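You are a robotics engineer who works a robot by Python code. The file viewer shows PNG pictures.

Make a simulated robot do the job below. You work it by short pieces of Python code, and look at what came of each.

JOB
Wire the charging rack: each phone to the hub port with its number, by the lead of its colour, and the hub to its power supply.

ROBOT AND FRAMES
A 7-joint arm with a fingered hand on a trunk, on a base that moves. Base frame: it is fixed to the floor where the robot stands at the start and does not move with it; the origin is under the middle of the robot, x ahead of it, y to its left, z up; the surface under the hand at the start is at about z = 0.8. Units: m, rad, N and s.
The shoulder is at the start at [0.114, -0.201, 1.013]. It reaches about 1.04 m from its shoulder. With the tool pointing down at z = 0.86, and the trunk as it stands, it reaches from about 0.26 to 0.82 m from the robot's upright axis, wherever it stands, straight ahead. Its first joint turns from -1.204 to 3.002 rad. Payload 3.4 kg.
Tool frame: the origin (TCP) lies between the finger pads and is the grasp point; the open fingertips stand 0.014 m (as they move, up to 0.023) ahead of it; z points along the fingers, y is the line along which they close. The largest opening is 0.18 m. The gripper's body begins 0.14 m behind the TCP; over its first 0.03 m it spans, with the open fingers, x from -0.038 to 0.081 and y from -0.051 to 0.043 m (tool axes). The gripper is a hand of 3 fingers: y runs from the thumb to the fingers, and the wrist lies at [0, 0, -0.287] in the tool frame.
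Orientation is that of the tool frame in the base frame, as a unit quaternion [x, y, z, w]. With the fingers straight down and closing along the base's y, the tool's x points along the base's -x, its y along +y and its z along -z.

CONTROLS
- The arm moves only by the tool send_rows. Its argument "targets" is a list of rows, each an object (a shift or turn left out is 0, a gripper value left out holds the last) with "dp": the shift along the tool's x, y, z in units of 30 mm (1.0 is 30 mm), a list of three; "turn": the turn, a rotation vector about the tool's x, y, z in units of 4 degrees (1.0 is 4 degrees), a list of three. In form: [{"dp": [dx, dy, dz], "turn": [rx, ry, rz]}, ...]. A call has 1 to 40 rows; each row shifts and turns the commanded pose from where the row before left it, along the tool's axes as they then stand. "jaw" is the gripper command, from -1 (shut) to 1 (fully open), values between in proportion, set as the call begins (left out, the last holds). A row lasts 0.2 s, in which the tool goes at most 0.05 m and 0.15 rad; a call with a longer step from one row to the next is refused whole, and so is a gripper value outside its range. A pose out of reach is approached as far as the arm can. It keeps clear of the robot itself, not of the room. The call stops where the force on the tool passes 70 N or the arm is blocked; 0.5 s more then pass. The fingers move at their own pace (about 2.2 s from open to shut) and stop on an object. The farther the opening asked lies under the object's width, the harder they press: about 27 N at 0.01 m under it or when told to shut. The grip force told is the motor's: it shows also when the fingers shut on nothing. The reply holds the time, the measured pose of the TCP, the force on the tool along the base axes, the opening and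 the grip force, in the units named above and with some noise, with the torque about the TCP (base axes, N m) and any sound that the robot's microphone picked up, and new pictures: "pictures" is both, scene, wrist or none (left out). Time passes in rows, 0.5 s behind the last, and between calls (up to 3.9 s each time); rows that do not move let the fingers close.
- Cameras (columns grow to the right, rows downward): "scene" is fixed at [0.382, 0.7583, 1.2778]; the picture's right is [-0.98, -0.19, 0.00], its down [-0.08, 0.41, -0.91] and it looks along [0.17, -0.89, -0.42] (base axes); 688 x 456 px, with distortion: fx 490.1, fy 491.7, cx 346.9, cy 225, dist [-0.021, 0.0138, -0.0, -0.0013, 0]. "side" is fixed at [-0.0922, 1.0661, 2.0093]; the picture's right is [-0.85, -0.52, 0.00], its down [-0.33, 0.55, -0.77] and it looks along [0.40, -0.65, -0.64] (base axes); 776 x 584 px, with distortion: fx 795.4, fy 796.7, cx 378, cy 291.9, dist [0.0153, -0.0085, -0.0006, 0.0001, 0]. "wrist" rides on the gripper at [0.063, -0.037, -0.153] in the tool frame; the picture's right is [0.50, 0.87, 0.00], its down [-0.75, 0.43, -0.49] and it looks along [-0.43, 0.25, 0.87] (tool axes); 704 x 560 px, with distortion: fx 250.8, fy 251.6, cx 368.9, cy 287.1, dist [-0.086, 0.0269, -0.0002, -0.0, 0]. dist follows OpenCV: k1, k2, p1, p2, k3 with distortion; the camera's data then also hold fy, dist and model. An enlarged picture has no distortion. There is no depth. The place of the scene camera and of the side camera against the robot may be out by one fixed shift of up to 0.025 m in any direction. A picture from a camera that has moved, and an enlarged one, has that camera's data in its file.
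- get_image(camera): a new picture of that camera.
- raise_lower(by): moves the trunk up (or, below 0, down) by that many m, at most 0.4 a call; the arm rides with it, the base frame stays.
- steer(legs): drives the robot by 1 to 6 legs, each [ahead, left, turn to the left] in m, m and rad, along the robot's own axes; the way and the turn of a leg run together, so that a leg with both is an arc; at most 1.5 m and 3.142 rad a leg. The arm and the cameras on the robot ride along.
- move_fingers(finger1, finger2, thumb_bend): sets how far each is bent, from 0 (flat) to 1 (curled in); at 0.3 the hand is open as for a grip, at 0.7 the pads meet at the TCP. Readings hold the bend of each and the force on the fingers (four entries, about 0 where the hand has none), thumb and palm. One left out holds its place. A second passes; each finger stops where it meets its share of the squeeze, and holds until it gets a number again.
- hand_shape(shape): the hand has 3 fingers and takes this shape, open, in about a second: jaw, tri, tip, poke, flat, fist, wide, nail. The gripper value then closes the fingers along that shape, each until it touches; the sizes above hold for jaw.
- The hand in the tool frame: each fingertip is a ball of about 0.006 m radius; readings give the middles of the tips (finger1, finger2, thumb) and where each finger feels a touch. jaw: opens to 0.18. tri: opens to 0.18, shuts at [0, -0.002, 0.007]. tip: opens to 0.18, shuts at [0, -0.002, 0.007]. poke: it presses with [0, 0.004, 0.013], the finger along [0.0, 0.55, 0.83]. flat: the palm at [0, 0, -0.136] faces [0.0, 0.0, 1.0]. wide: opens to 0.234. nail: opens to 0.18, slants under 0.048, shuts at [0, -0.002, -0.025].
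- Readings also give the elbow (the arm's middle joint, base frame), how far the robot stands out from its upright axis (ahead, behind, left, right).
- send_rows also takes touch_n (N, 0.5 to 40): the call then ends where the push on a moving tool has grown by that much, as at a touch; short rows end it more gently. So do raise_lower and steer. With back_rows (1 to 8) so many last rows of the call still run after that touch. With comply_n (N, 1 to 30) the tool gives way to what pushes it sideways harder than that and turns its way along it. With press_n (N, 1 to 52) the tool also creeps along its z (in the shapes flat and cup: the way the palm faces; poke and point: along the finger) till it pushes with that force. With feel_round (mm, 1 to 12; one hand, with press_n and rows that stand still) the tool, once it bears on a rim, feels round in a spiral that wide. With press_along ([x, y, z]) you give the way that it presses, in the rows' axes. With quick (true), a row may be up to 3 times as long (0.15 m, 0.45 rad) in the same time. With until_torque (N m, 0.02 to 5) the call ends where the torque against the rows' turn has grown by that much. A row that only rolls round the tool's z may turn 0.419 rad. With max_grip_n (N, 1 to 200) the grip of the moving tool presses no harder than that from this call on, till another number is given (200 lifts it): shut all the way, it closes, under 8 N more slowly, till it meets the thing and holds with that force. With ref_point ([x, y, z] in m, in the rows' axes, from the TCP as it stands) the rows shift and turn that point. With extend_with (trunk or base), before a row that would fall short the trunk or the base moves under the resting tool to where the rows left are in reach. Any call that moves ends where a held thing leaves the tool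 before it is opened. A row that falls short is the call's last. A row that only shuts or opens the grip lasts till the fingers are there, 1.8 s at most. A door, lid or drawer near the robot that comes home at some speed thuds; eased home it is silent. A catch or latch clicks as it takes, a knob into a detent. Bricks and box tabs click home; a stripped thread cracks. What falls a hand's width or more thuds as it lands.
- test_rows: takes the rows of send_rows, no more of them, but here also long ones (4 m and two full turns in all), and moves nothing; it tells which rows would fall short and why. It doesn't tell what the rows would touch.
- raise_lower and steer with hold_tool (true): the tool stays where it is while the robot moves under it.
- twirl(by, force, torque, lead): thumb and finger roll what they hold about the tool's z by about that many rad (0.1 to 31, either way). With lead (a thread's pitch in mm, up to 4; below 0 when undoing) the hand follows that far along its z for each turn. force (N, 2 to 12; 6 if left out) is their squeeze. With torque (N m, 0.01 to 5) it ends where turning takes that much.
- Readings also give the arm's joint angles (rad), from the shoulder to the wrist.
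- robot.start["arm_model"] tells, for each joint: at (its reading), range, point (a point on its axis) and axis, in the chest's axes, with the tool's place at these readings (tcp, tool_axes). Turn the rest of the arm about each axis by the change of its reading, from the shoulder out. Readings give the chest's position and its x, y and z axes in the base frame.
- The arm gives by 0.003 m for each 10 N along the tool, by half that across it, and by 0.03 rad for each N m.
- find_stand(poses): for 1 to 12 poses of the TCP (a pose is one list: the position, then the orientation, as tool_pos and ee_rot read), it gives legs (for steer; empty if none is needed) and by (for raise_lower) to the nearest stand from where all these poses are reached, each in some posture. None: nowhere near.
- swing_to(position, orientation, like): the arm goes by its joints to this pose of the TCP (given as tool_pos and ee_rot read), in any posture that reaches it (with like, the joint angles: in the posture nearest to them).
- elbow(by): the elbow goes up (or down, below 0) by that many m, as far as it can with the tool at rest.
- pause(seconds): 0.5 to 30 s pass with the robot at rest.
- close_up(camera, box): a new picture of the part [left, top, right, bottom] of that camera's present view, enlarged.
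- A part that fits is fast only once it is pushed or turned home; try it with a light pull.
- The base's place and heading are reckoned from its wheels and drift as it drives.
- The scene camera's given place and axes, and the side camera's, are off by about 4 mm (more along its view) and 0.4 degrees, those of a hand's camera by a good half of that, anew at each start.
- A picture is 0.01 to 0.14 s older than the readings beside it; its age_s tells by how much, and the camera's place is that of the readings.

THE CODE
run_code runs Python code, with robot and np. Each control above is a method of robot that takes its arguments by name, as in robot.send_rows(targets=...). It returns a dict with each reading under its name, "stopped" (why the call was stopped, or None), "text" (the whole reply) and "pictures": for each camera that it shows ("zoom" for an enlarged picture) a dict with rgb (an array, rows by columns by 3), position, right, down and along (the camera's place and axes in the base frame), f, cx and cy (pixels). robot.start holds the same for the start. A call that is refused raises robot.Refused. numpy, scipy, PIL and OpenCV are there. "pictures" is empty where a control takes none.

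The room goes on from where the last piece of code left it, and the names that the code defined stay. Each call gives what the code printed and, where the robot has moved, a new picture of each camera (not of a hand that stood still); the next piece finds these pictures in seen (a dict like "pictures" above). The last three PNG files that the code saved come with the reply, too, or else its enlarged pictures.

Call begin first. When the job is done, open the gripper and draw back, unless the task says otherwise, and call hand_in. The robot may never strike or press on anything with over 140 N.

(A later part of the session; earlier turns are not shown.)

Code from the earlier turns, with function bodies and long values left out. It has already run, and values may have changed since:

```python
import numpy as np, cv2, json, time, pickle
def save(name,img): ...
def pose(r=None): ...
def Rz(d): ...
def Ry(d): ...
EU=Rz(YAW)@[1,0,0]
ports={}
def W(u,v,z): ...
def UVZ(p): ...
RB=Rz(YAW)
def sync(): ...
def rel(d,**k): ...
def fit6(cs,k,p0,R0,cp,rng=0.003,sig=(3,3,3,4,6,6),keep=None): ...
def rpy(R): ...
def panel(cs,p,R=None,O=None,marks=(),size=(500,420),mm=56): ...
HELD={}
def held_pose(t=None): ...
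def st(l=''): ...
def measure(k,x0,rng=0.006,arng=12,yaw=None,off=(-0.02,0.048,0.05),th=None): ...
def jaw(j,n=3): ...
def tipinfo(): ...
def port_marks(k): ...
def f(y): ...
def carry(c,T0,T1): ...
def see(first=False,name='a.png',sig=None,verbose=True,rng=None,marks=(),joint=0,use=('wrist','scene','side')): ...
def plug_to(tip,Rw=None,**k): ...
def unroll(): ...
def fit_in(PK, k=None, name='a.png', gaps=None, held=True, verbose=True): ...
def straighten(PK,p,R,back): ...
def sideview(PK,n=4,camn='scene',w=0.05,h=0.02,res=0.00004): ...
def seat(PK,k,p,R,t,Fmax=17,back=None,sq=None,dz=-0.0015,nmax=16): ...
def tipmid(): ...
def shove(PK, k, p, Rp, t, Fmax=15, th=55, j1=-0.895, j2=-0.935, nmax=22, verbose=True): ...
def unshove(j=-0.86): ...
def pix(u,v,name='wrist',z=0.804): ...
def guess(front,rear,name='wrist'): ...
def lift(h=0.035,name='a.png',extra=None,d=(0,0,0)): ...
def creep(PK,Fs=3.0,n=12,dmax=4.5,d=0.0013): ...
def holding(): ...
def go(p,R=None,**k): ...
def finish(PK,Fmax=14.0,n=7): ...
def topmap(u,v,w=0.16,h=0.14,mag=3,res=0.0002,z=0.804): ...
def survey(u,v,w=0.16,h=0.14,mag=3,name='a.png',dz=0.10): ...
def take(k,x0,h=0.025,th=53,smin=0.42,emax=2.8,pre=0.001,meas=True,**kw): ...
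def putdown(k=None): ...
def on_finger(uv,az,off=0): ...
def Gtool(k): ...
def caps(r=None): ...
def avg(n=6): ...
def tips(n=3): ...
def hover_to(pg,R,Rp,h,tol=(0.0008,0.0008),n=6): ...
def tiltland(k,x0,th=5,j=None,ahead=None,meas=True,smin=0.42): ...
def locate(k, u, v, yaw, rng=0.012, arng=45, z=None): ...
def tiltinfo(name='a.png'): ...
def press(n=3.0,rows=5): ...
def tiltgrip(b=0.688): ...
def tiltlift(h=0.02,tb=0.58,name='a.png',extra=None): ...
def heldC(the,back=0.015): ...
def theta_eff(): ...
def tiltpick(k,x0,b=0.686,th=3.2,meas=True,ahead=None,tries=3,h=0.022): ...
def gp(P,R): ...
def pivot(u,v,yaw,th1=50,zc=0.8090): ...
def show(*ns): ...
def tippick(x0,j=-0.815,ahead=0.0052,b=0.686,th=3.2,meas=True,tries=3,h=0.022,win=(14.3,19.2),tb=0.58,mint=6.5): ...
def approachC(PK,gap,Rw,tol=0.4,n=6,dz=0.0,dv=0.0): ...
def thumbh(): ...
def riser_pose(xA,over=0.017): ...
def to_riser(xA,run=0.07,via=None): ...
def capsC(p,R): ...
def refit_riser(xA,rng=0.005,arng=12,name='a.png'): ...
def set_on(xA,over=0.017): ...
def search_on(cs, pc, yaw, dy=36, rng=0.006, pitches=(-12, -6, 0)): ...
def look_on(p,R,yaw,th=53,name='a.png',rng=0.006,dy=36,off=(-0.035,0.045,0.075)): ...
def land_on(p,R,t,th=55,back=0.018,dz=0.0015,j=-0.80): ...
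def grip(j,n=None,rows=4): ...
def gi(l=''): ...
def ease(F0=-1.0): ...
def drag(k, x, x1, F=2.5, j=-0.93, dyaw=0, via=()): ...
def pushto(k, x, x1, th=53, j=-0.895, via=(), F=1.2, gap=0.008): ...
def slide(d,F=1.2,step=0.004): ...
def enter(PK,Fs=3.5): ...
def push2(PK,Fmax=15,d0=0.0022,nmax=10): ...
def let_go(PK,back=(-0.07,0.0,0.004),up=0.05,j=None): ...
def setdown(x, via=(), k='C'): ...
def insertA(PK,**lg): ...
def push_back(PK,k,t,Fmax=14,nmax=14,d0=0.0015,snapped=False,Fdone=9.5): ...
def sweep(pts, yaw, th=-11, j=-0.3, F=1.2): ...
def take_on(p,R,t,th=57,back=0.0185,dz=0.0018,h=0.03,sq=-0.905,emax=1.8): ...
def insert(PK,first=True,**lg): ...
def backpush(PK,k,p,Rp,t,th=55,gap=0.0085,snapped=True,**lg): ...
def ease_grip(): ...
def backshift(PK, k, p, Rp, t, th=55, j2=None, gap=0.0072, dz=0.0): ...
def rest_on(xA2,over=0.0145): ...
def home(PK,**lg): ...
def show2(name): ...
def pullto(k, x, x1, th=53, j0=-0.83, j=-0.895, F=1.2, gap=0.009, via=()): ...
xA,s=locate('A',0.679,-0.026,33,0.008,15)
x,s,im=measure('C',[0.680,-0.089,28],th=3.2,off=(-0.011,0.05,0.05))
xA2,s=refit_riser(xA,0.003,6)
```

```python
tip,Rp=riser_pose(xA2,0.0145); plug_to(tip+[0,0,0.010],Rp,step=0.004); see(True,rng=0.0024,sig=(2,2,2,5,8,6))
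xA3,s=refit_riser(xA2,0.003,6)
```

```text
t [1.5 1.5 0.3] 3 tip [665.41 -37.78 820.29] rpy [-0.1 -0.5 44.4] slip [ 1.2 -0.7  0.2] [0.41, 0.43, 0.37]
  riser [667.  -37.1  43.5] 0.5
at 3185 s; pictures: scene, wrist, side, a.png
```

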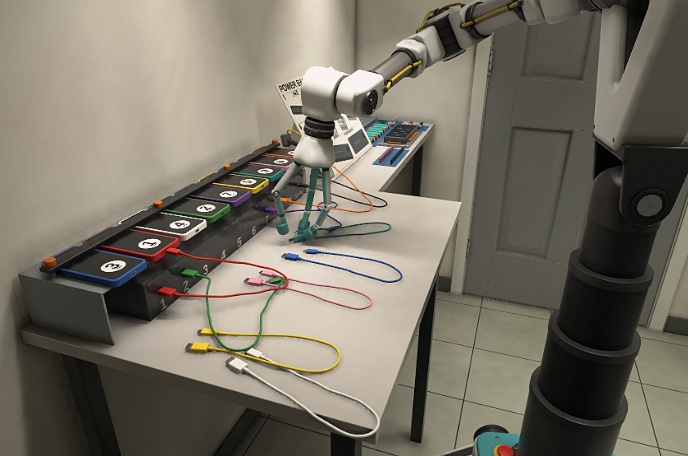

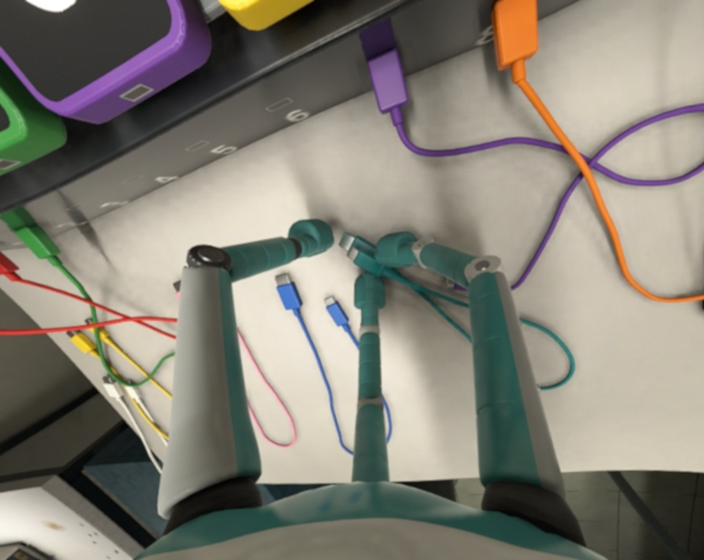

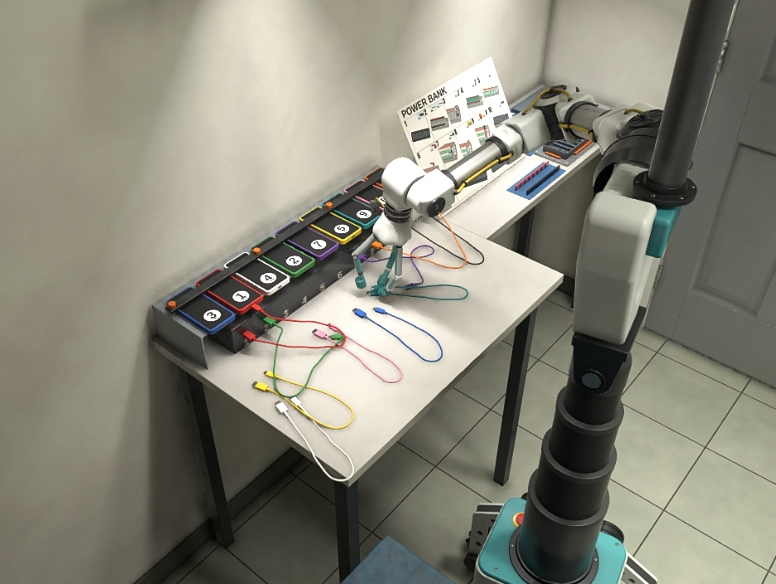

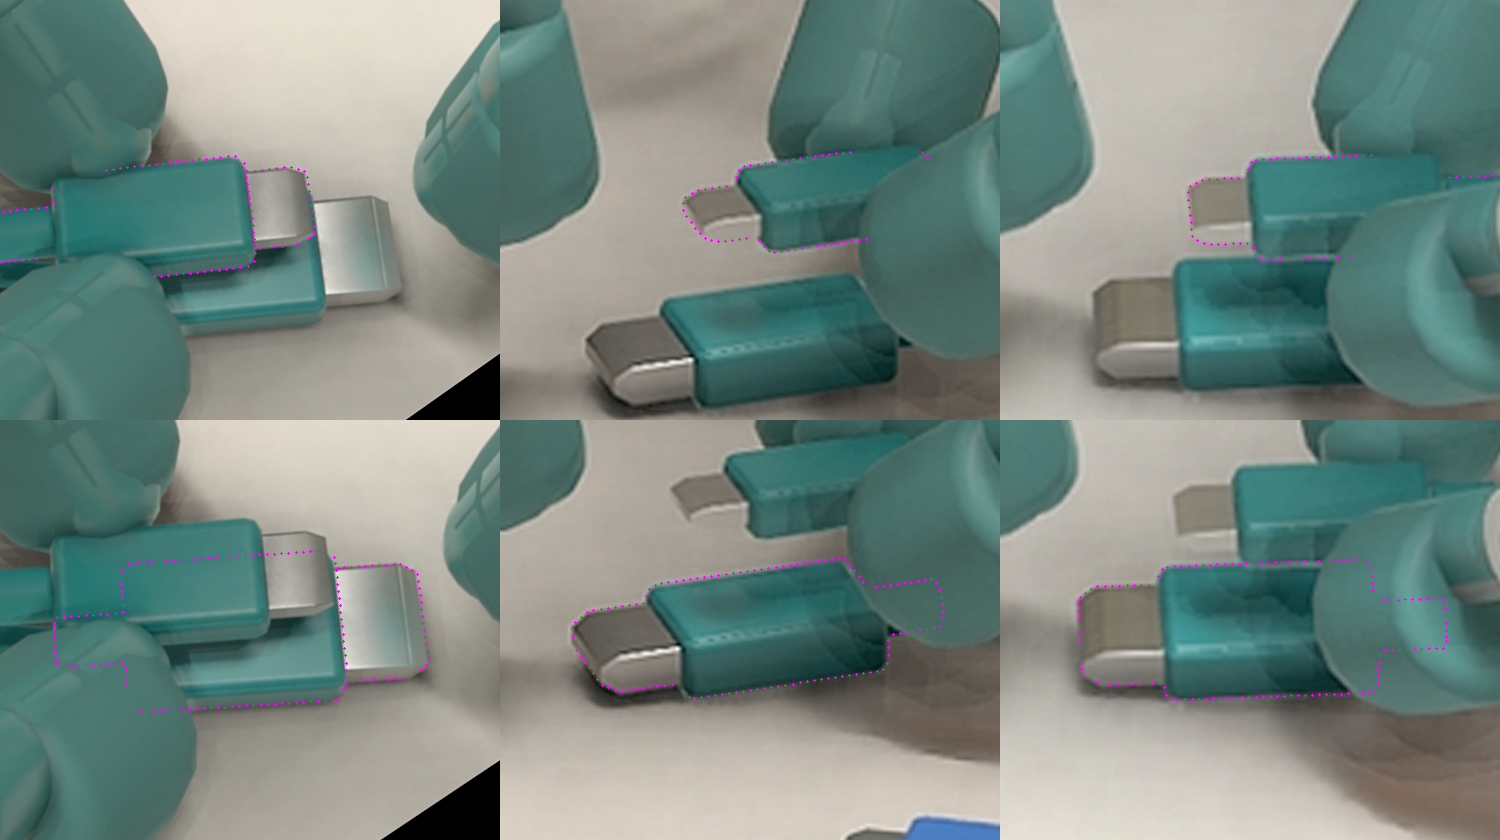

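```python
p,R,t=rest_on(xA3)
```

```text
set [ 1.3 -0.4  1.1] stopped in row 7: the force on the tool changed by as much as was asked; the commanded pose now lies on the row's line, as far along as the tool got
  down x [ 10.  -11.5] h [13.9 13.2] p [650.7 -52.7 822. ] F [0.2 0.4 0.3] b [0.68, 0.67, 0.58] ff [4.0, 4.0, 0.0] touch [[6.0, 6.7, 6.8], [-7.4, 7.6, 7.8], None]
  open x [ 15.1 -14.6] h [15.  12.9] p [650.7 -52.7 822. ] F [ 0.1  0.1 -0.1] b [0.65, 0.65, 0.57] ff [0.0, 0.0, 0.1] touch []
  on riser [659.4 -44.1 811.4] [ 1.1 -2.9 47. ] [0.41, 0.54, 0.54] t [0.6 0.5 1.5] 4
  C front in A frame [-10.4   0.2   8. ] pinch [-28.3  -0.9   7.1]
at 3200 s; pictures: scene, wrist, side, a.png
```

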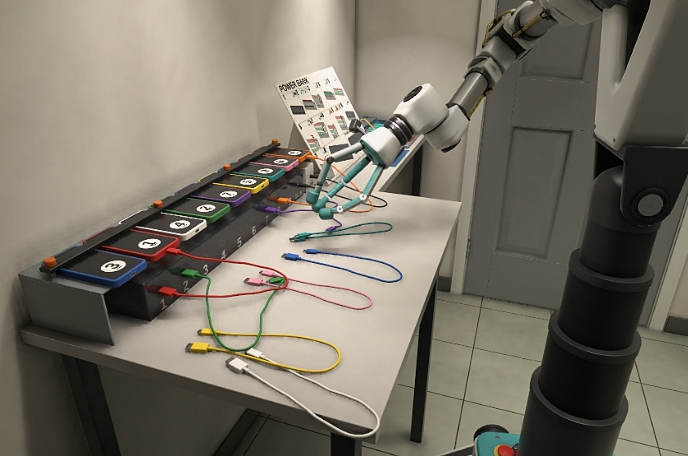

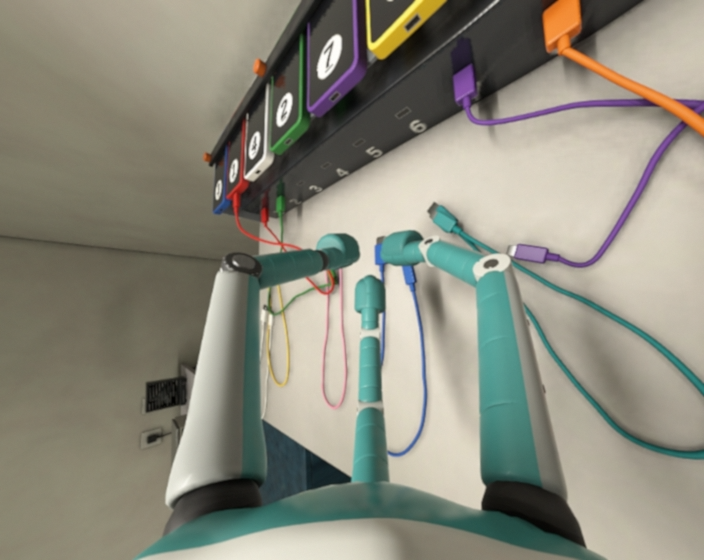

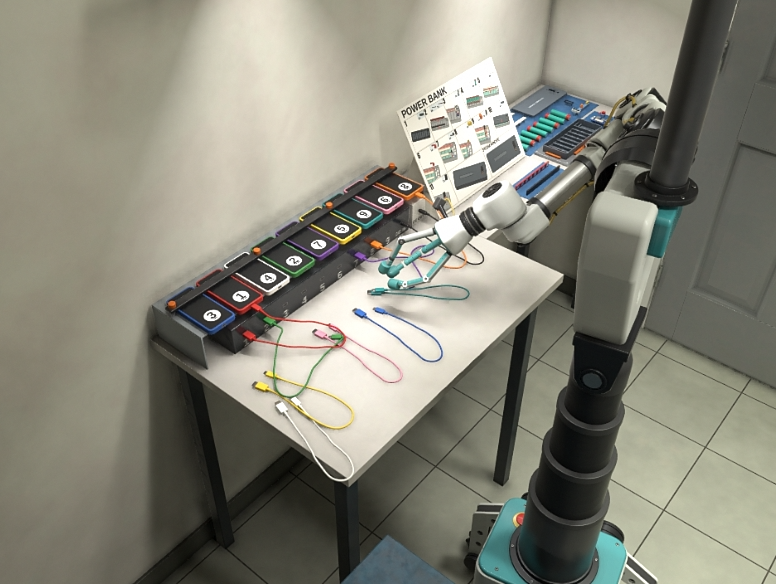

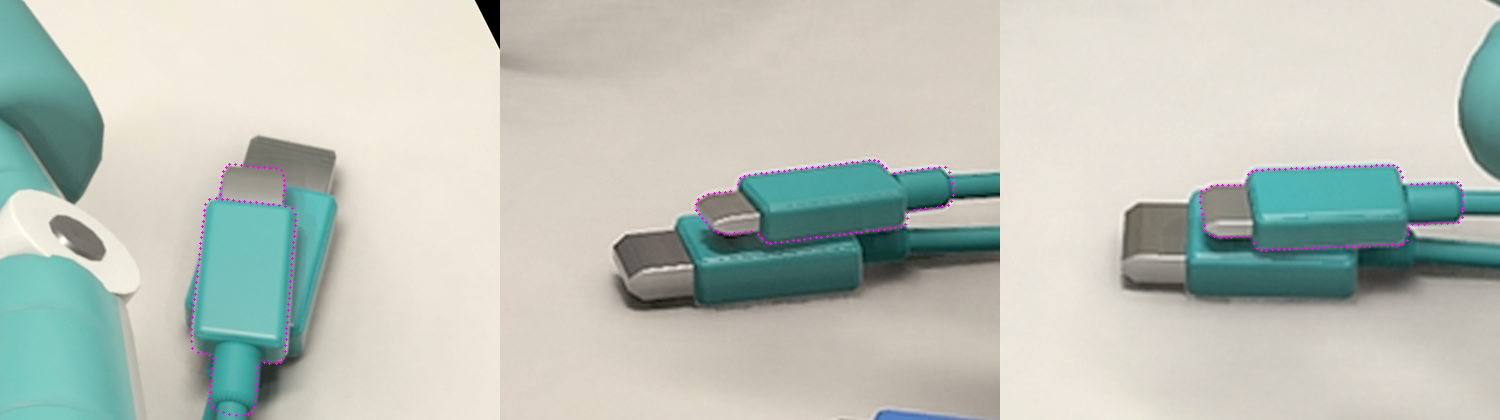

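```python
take_on(p,R,t,back=0.018,dz=0.001,sq=-0.90)
```

```text
landed [-0.4  1.2  0.3] x [ 13.  -13.5] h [10.5 10.3] None
  touch p [644.  -58.6 820.5] F [-0.4  0.  -0. ] b [0.66, 0.66, 0.66] ff [0.0, 0.1, 0.0] touch []
  closed tips [[8.2, 4.1, 5.8], [-8.9, 3.0, 5.9], [0.1, -7.6, 5.2]] ff [3.7, 4.0, 1.2] w 0.0118 gf 5.5 F [-0.  -0.2 -0.2] touch [[6.7, 3.8, 6.1], [-5.3, 2.4, 7.7], [-0.4, -2.2, 7.2]]
  grip [4.8, 5.0] after 0 s
  lifted p [645.2 -59.8 849.9] F [ 0.1 -0.2 -0. ] b [0.69, 0.69, 0.68] ff [6.0, 6.2, 2.1] touch [[6.9, 5.6, 5.3], [-4.8, 4.6, 6.7], [0.2, -0.1, 5.4]]
  t [-0.1  0.4  0.7] 4 tip [664.35 -40.54 841.08] rpy [ 2.6 -3.1 51.1] slip [-0.1  0.1 -1.4] [0.24, 0.44, 0.45]
  grip in plug frame [-17.4   1.2   4. ]
  held tips [[9.2, 4.6, 5.9], [-9.0, 3.2, 6.0], [0.1, -5.0, 4.8]] ff [6.1, 6.3, 1.2] w 0.0114 gf 7.0 F [-0.1  0.  -0.2] touch [[8.4, 4.3, 6.1], [-3.8, 3.8, 6.2], [0.2, 0.1, 6.9]]
  theta 53.7
at 3217 s; pictures: scene, wrist, side, a.png
```

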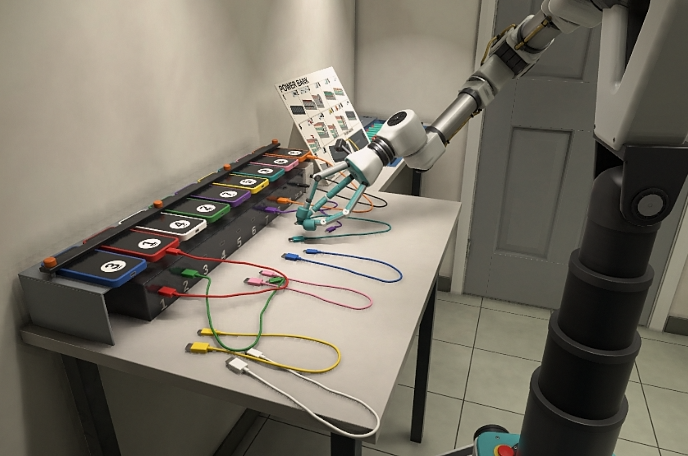

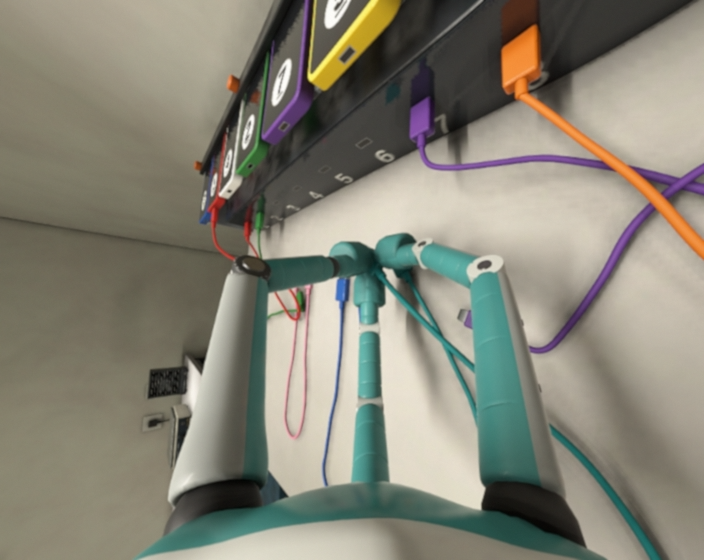

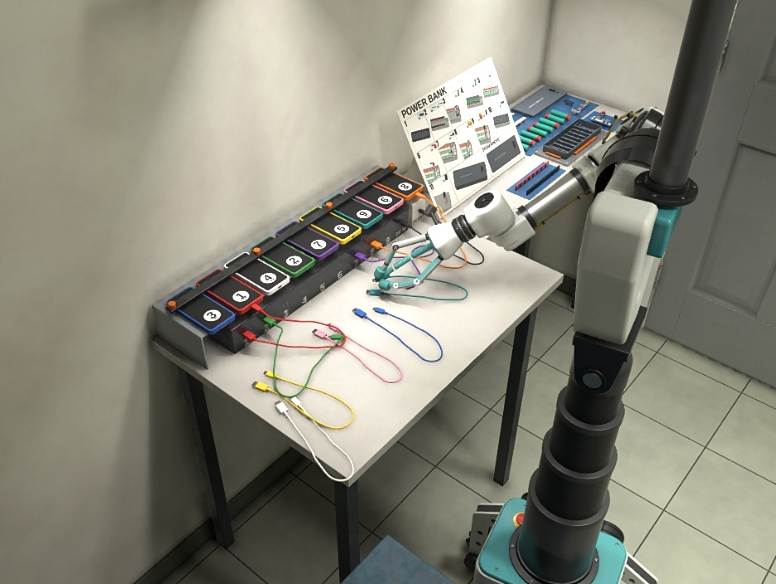

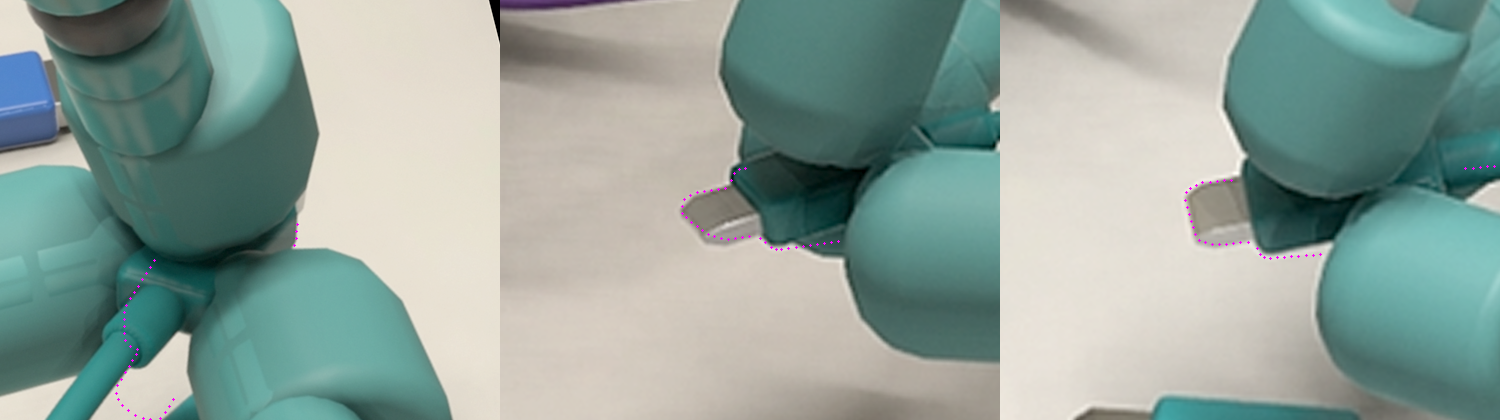

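```python
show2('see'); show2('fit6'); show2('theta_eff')
H0=dict(HELD)
pt,Rt=pose(); p0,R0=held_pose(HELD['t']); tip0=p0+0.0067*R0[:,0]
cs=HELD['cs']; best=[]
for pi in (8,14,20,26):
    Rn=RB@Rz(47)@Ry(pi); pn=tip0-0.0067*Rn[:,0]
    p,R,q,O=fit6(cs,'C',pn,Rn,caps(),rng=0.002,sig=(2,2,2,6,6,6))
    print(pi,rpy(R),np.round(UVZ(p)*1000,1),[x[1] for x in q]); best.append((sum(x[1] for x in q),p,R,O))
s,p,R,O=max(best,key=lambda b:b[0]); save('a.png',panel(cs,p,R,O))
```

```text
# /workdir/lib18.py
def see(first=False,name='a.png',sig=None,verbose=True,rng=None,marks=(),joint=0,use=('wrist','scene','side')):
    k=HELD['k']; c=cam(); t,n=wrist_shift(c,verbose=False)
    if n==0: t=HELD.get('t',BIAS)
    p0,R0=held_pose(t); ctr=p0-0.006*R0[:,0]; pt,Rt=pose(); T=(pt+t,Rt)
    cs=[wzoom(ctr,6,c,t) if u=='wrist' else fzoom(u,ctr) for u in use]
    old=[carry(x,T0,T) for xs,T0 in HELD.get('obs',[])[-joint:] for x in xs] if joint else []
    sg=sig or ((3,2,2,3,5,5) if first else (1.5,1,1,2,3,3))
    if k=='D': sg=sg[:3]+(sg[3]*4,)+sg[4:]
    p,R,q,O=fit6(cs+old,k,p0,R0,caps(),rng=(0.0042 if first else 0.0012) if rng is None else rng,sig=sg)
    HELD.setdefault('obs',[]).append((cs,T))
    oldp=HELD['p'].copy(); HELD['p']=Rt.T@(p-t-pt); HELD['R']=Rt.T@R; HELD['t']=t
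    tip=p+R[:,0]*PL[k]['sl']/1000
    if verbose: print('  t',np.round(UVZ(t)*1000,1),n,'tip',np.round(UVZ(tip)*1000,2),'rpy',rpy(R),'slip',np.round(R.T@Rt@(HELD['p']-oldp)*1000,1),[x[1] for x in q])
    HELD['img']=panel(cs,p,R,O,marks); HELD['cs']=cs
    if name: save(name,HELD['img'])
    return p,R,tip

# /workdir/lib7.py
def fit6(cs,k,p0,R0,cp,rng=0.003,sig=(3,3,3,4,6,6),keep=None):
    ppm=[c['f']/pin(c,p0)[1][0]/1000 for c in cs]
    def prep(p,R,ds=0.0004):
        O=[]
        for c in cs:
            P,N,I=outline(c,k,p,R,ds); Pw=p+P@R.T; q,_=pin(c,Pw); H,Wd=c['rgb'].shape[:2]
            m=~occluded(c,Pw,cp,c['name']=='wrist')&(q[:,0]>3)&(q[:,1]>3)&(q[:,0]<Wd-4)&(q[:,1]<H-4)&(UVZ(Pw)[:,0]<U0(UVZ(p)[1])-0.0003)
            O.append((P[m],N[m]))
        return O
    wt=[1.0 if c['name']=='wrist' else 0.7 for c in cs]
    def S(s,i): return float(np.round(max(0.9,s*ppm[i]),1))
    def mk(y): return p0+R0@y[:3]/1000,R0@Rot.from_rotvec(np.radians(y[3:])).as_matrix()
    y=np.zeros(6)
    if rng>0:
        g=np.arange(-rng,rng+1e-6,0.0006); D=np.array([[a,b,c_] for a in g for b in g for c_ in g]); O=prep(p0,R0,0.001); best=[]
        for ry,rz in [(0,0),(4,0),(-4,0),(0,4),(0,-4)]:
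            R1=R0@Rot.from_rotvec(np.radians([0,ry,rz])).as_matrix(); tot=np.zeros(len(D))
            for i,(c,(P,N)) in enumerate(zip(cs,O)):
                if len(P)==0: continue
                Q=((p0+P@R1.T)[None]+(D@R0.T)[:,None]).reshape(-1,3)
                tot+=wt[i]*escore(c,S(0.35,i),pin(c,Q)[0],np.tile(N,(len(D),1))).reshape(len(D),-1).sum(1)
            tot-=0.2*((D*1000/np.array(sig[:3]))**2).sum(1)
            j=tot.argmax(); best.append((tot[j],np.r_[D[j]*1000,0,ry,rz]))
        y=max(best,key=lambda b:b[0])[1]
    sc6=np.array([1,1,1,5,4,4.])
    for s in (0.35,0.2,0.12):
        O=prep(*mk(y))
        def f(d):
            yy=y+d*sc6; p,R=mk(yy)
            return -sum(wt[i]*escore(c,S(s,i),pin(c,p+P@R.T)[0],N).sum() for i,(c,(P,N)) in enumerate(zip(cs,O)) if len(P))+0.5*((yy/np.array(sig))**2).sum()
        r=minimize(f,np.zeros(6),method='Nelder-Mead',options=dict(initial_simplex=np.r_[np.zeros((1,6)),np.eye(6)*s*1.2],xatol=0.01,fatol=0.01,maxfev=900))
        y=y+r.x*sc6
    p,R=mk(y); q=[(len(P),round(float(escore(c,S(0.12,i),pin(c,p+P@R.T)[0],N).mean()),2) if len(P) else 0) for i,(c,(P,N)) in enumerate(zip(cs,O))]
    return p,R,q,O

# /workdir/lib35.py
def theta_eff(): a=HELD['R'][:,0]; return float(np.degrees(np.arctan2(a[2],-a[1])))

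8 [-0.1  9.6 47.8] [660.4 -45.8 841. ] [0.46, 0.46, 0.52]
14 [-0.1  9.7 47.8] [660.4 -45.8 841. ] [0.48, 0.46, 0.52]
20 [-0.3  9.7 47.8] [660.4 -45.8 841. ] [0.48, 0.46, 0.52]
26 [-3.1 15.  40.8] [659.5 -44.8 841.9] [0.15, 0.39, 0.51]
at 3217 s; pictures: a.png
```

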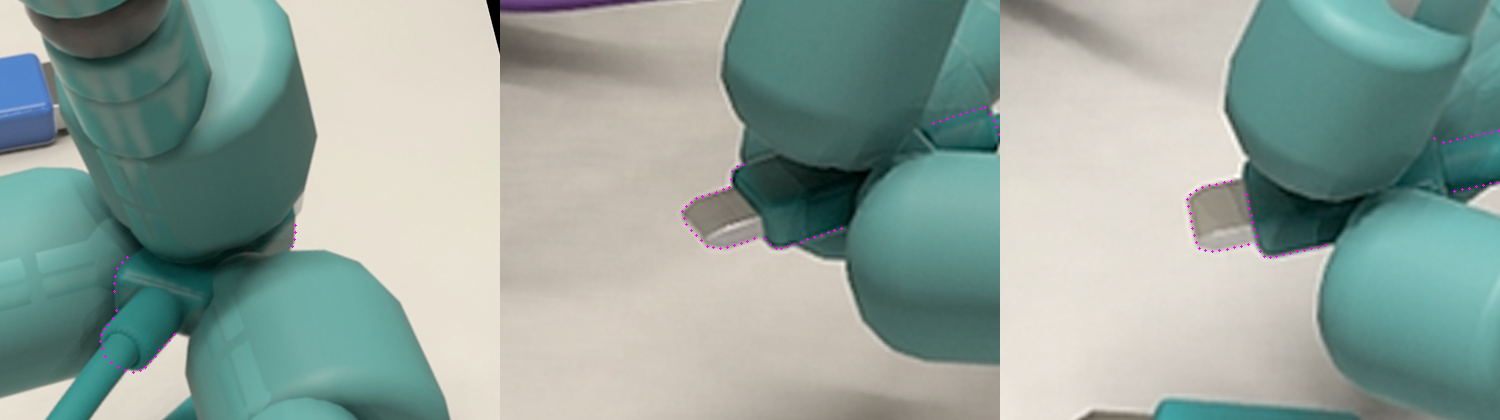

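```python
t=HELD['t']; HELD['p']=Rt.T@(p-t-pt); HELD['R']=Rt.T@R
print('grip',np.round(HELD['R'].T@(HELD['G']-HELD['p'])*1000,1),theta_eff())
PK='teal'
plug_to(W(0.68,-0.06,0.895),RB@Rz(35)@Ry(5),step=0.008,w=0)
plug_to(ports[PK]-0.04*EU,step=0.008); gi('there')
see(True,marks=[port_marks(PK)],sig=(2,2,2,3,6,5),rng=0.003)
print('grip',np.round(HELD['R'].T@(HELD['G']-HELD['p'])*1000,1),theta_eff())
```

```text
grip [-17.9   0.1  -0.2] 66.525894228769
there tips [[9.6, 3.9, 6.0], [-9.0, 4.5, 6.1], [-0.4, -5.9, 4.3]] ff [7.0, 7.0, 2.1] w 0.0122 gf 8.9 F [-0.  -0.4  0.2] touch [[7.4, 3.3, 6.0], [-5.2, 3.6, 6.1], [-0.4, 0.7, 6.2]]
  t [-1.1  0.9  0.4] 4 tip [ 717.71 -160.56  896.33] rpy [-0.  -0.6 -0.2] slip [ 0.9  0.8 -0.3] [0.35, 0.38, 0.35]
grip [-18.8  -0.6   0.3] 65.9156523092454
at 3223 s; pictures: scene, wrist, side, a.png
```

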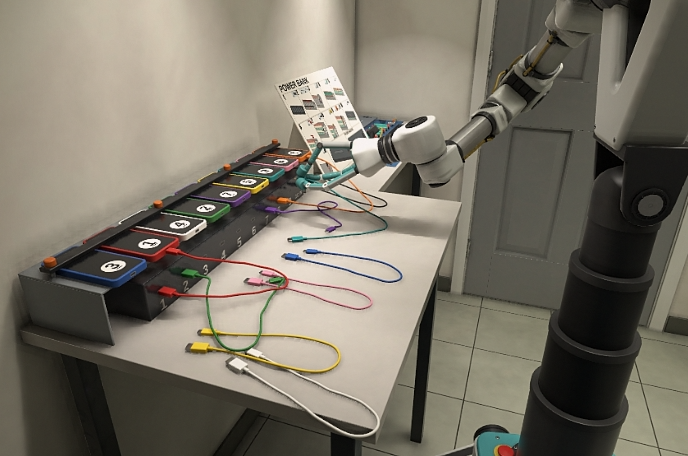

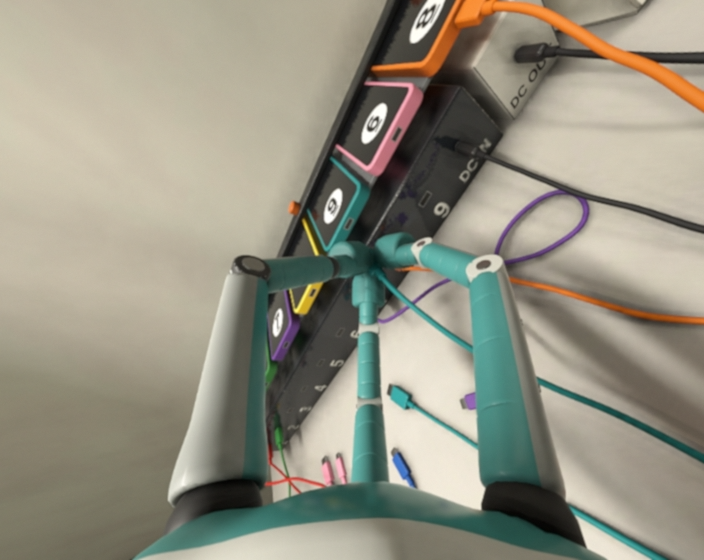

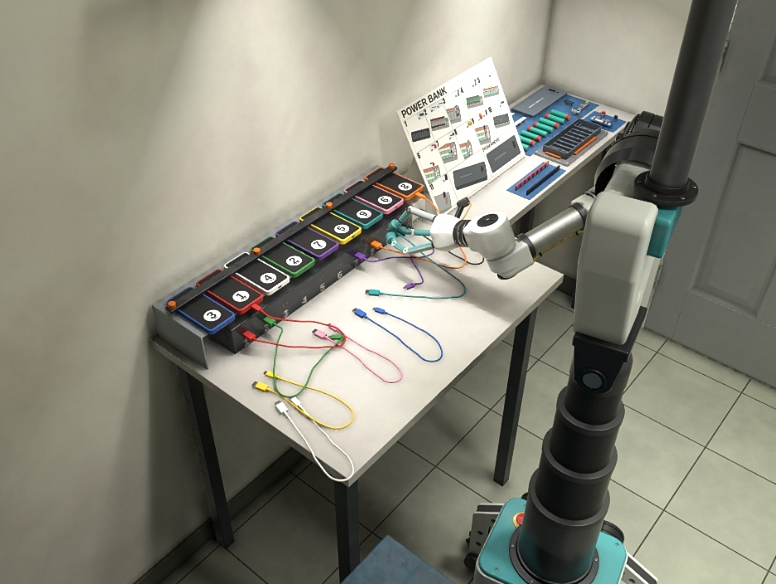

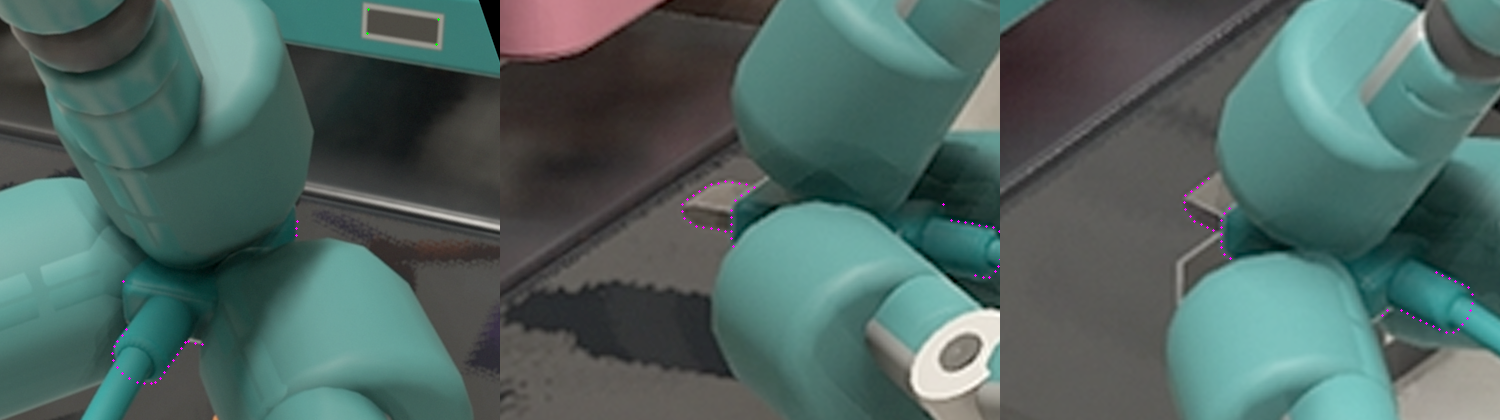

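```python
p,R,t=enter(PK); gi('in')
```

```text
t [0.8 1.5 2.1] 4 tip [ 747.23 -163.02  897.52] rpy [-0.3  1.  -0.8] slip [-2.5 -0.9 -0.5] [0.36, 0.38, 0.36]
  approach [-5.33 -0.68 -1.65] tries 3
  t [0.1 0.3 1.2] 4 tip [ 754.43 -164.21  895.5 ] rpy [-0.   0.  -3.5] slip [2.1 1.  0.8] [0.34, 0.36, 0.31]
  before [-3.83 -1.41 -1.8 ]
  approach [-2.95  0.16  0.03] tries 1
!! stopped in row 1: the held thing left the tool; the commanded pose is now the measured one
STOPPED: stopped in row 1: the held thing left the tool; the commanded pose is now the measured one
  creep [(-1.8, -0.1, 0.8, 0.1), (0.4, 0.1, 1.3, -0.1), (-0.5, -0.6, 0.6, -0.8), (1.5, 0.7, -0.9, -1.5), (2.5, 0.1, -1.4, -2.6), (2.9, 0.3, -1.4, -1.8), (3.6, 0.6, -0.4, -2.8), (4.0, -1.3, -1.8, -5.3)]
  crept p [ 733.3 -164.2  900.5] F [-5.3 -0.2 -0.3] b [0.68, 0.69, 0.69] ff [7.2, 7.4, 1.8] touch [[5.6, 5.7, 6.0], [-4.9, 3.9, 5.2], [-0.2, 1.0, 6.0]]
  in teal front [-5.05 -0.03 -0.96] rpy [-0.7 -7.4  2.9] [0.38, 0.36, 0.35] t [0.5 0.9 0.3]
in tips [[9.4, 4.8, 6.7], [-8.1, 4.0, 6.3], [-0.3, -2.8, 3.8]] ff [7.2, 7.4, 1.8] w 0.0123 gf 9.0 F [-5.3 -0.2 -0.3] touch [[5.6, 5.7, 6.0], [-4.9, 3.9, 5.2], [-0.2, 1.0, 6.0]]
at 3244 s; pictures: scene, wrist, side, a.png
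```

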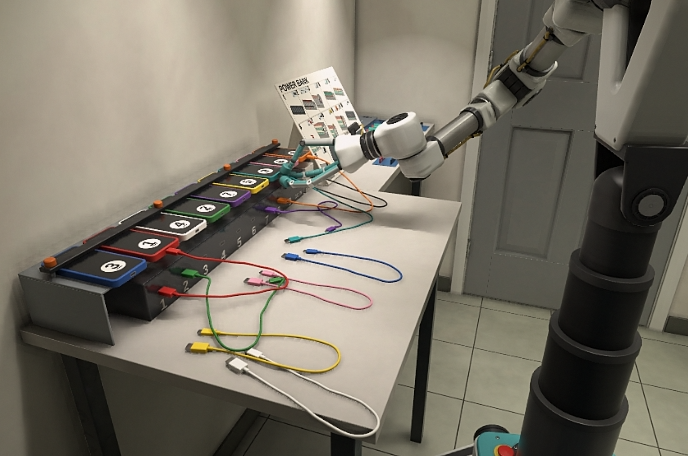

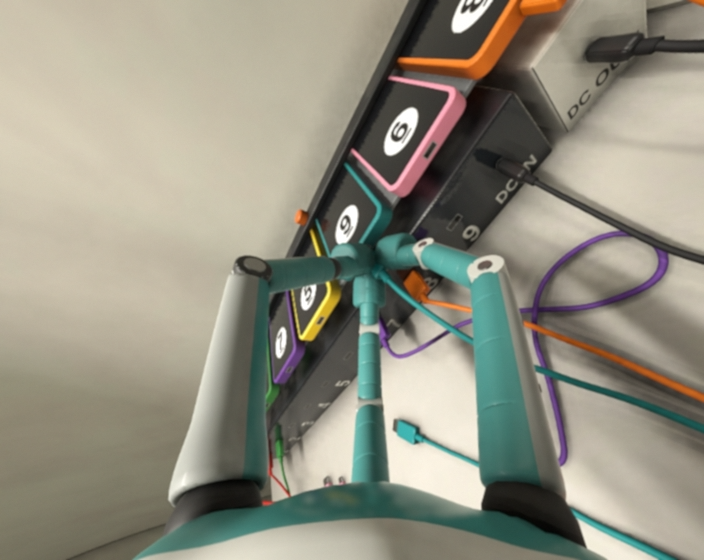

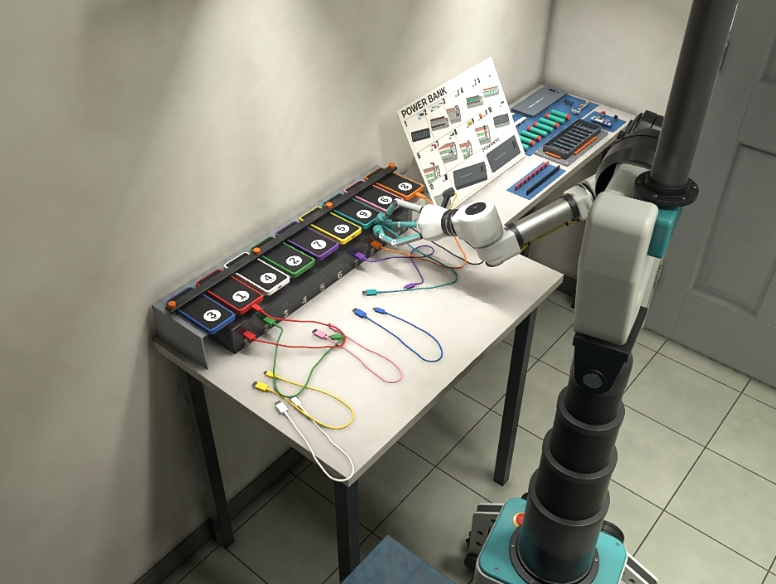

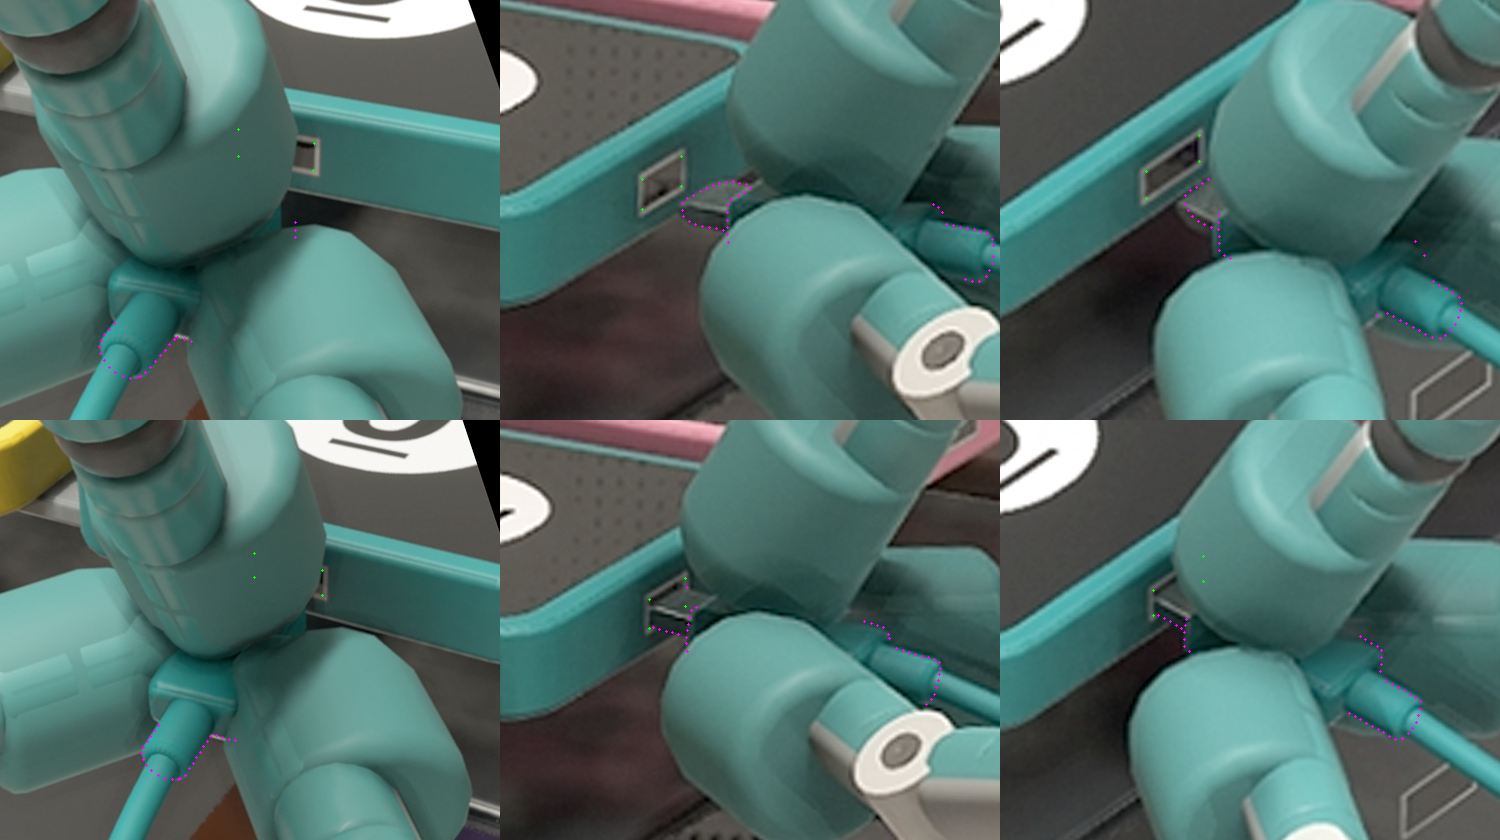

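```python
rel(W(0,0.0007,0.002),lrn=False,w=0.5,soft=True); gi('raised')
p,R,t,img=fit_in(PK)
```

```text
raised tips [[9.4, 4.8, 6.7], [-8.1, 4.0, 6.3], [-0.3, -2.8, 3.8]] ff [8.1, 7.8, 1.5] w 0.0122 gf 9.0 F [-4.8 -0.6 -0.6] touch [[6.9, 5.1, 6.0], [-5.3, 4.2, 5.3], [0.4, 1.1, 5.9]]
  in teal front [-4.92 -0.04 -0.55] rpy [-0.3 -4.   2. ] [0.38, 0.36, 0.34] t [0.3 0.4 0.5]
at 3245 s; pictures: scene, wrist, side, a.png
```

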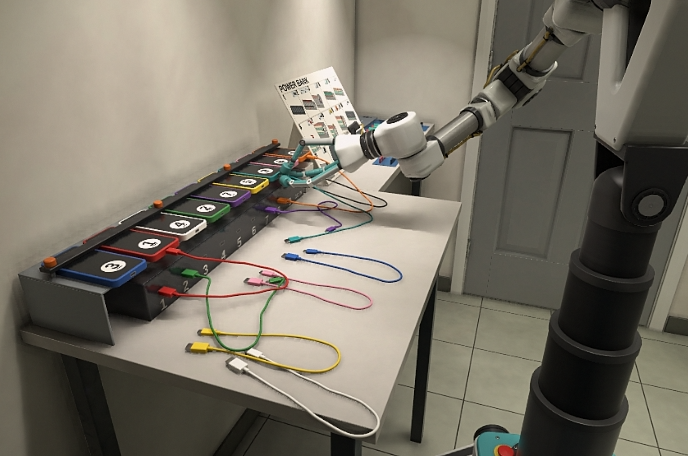

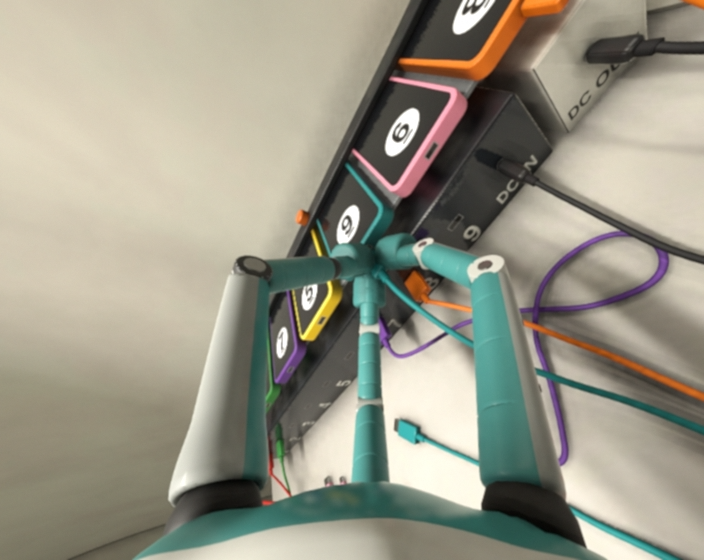

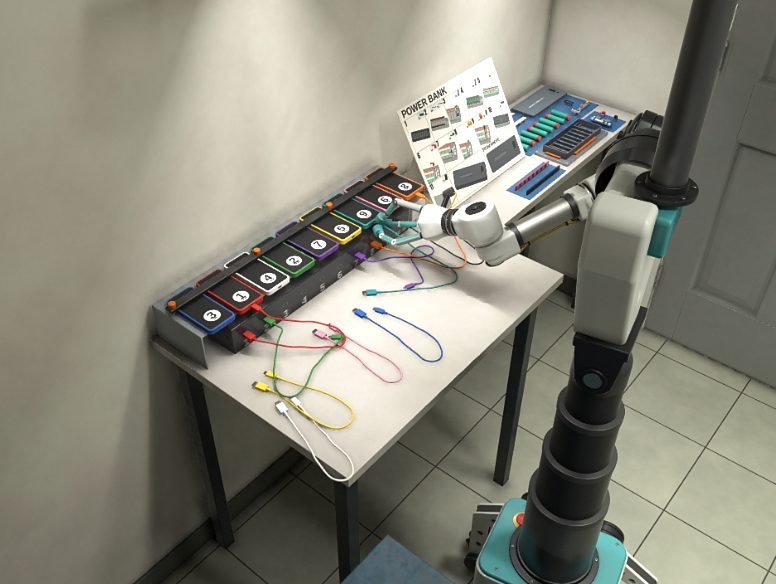

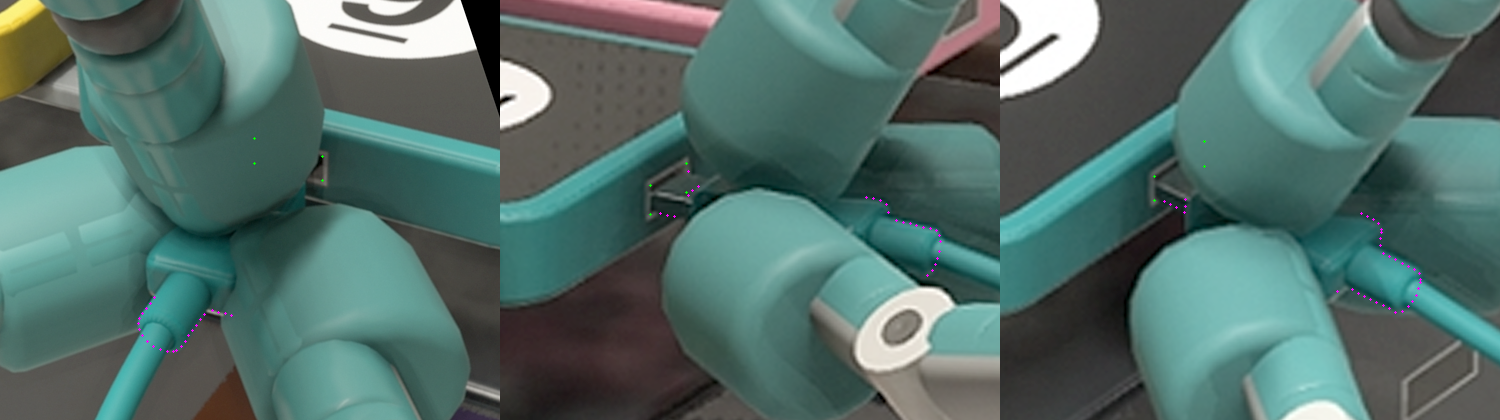

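```python
rel(W(0,0.0002,0.001),lrn=False,w=0,soft=True)
sn=push2(PK,Fmax=14); p,R,t,img=fit_in(PK); gi('pushed')
```

```text
!! stopped in row 1: the held thing left the tool; the commanded pose is now the measured one
STOPPED: stopped in row 1: the held thing left the tool; the commanded pose is now the measured one
  push [(-3.8, -5.9, 3.0), (-0.1, -3.3, 2.8), (1.2, -4.9, 1.2), (2.1, -6.1, 2.0), (5.3, -5.0, 2.6)] no snap
  end p [ 745.1 -162.2  904.8] F [-5.2 -0.4  1.3] b [0.69, 0.7, 0.69] ff [8.5, 5.9, 2.5] touch [[8.4, 3.5, 6.9], [-4.3, 1.3, 4.9], [0.3, -3.0, 10.1]]
  in teal front [-5.37  0.23 -0.1 ] rpy [ 5.  -0.1  2. ] [0.44, 0.54, 0.49] t [-0.6  0.9  0.9]
pushed tips [[8.8, 4.1, 5.1], [-7.7, 2.5, 5.1], [-0.5, -5.9, 4.6]] ff [8.5, 5.9, 2.5] w 0.0122 gf 8.3 F [-5.2 -0.4  1.3] touch [[8.4, 3.5, 6.9], [-4.3, 1.3, 4.9], [0.3, -3.0, 10.1]]
at 3253 s; pictures: scene, wrist, side, a.png
```

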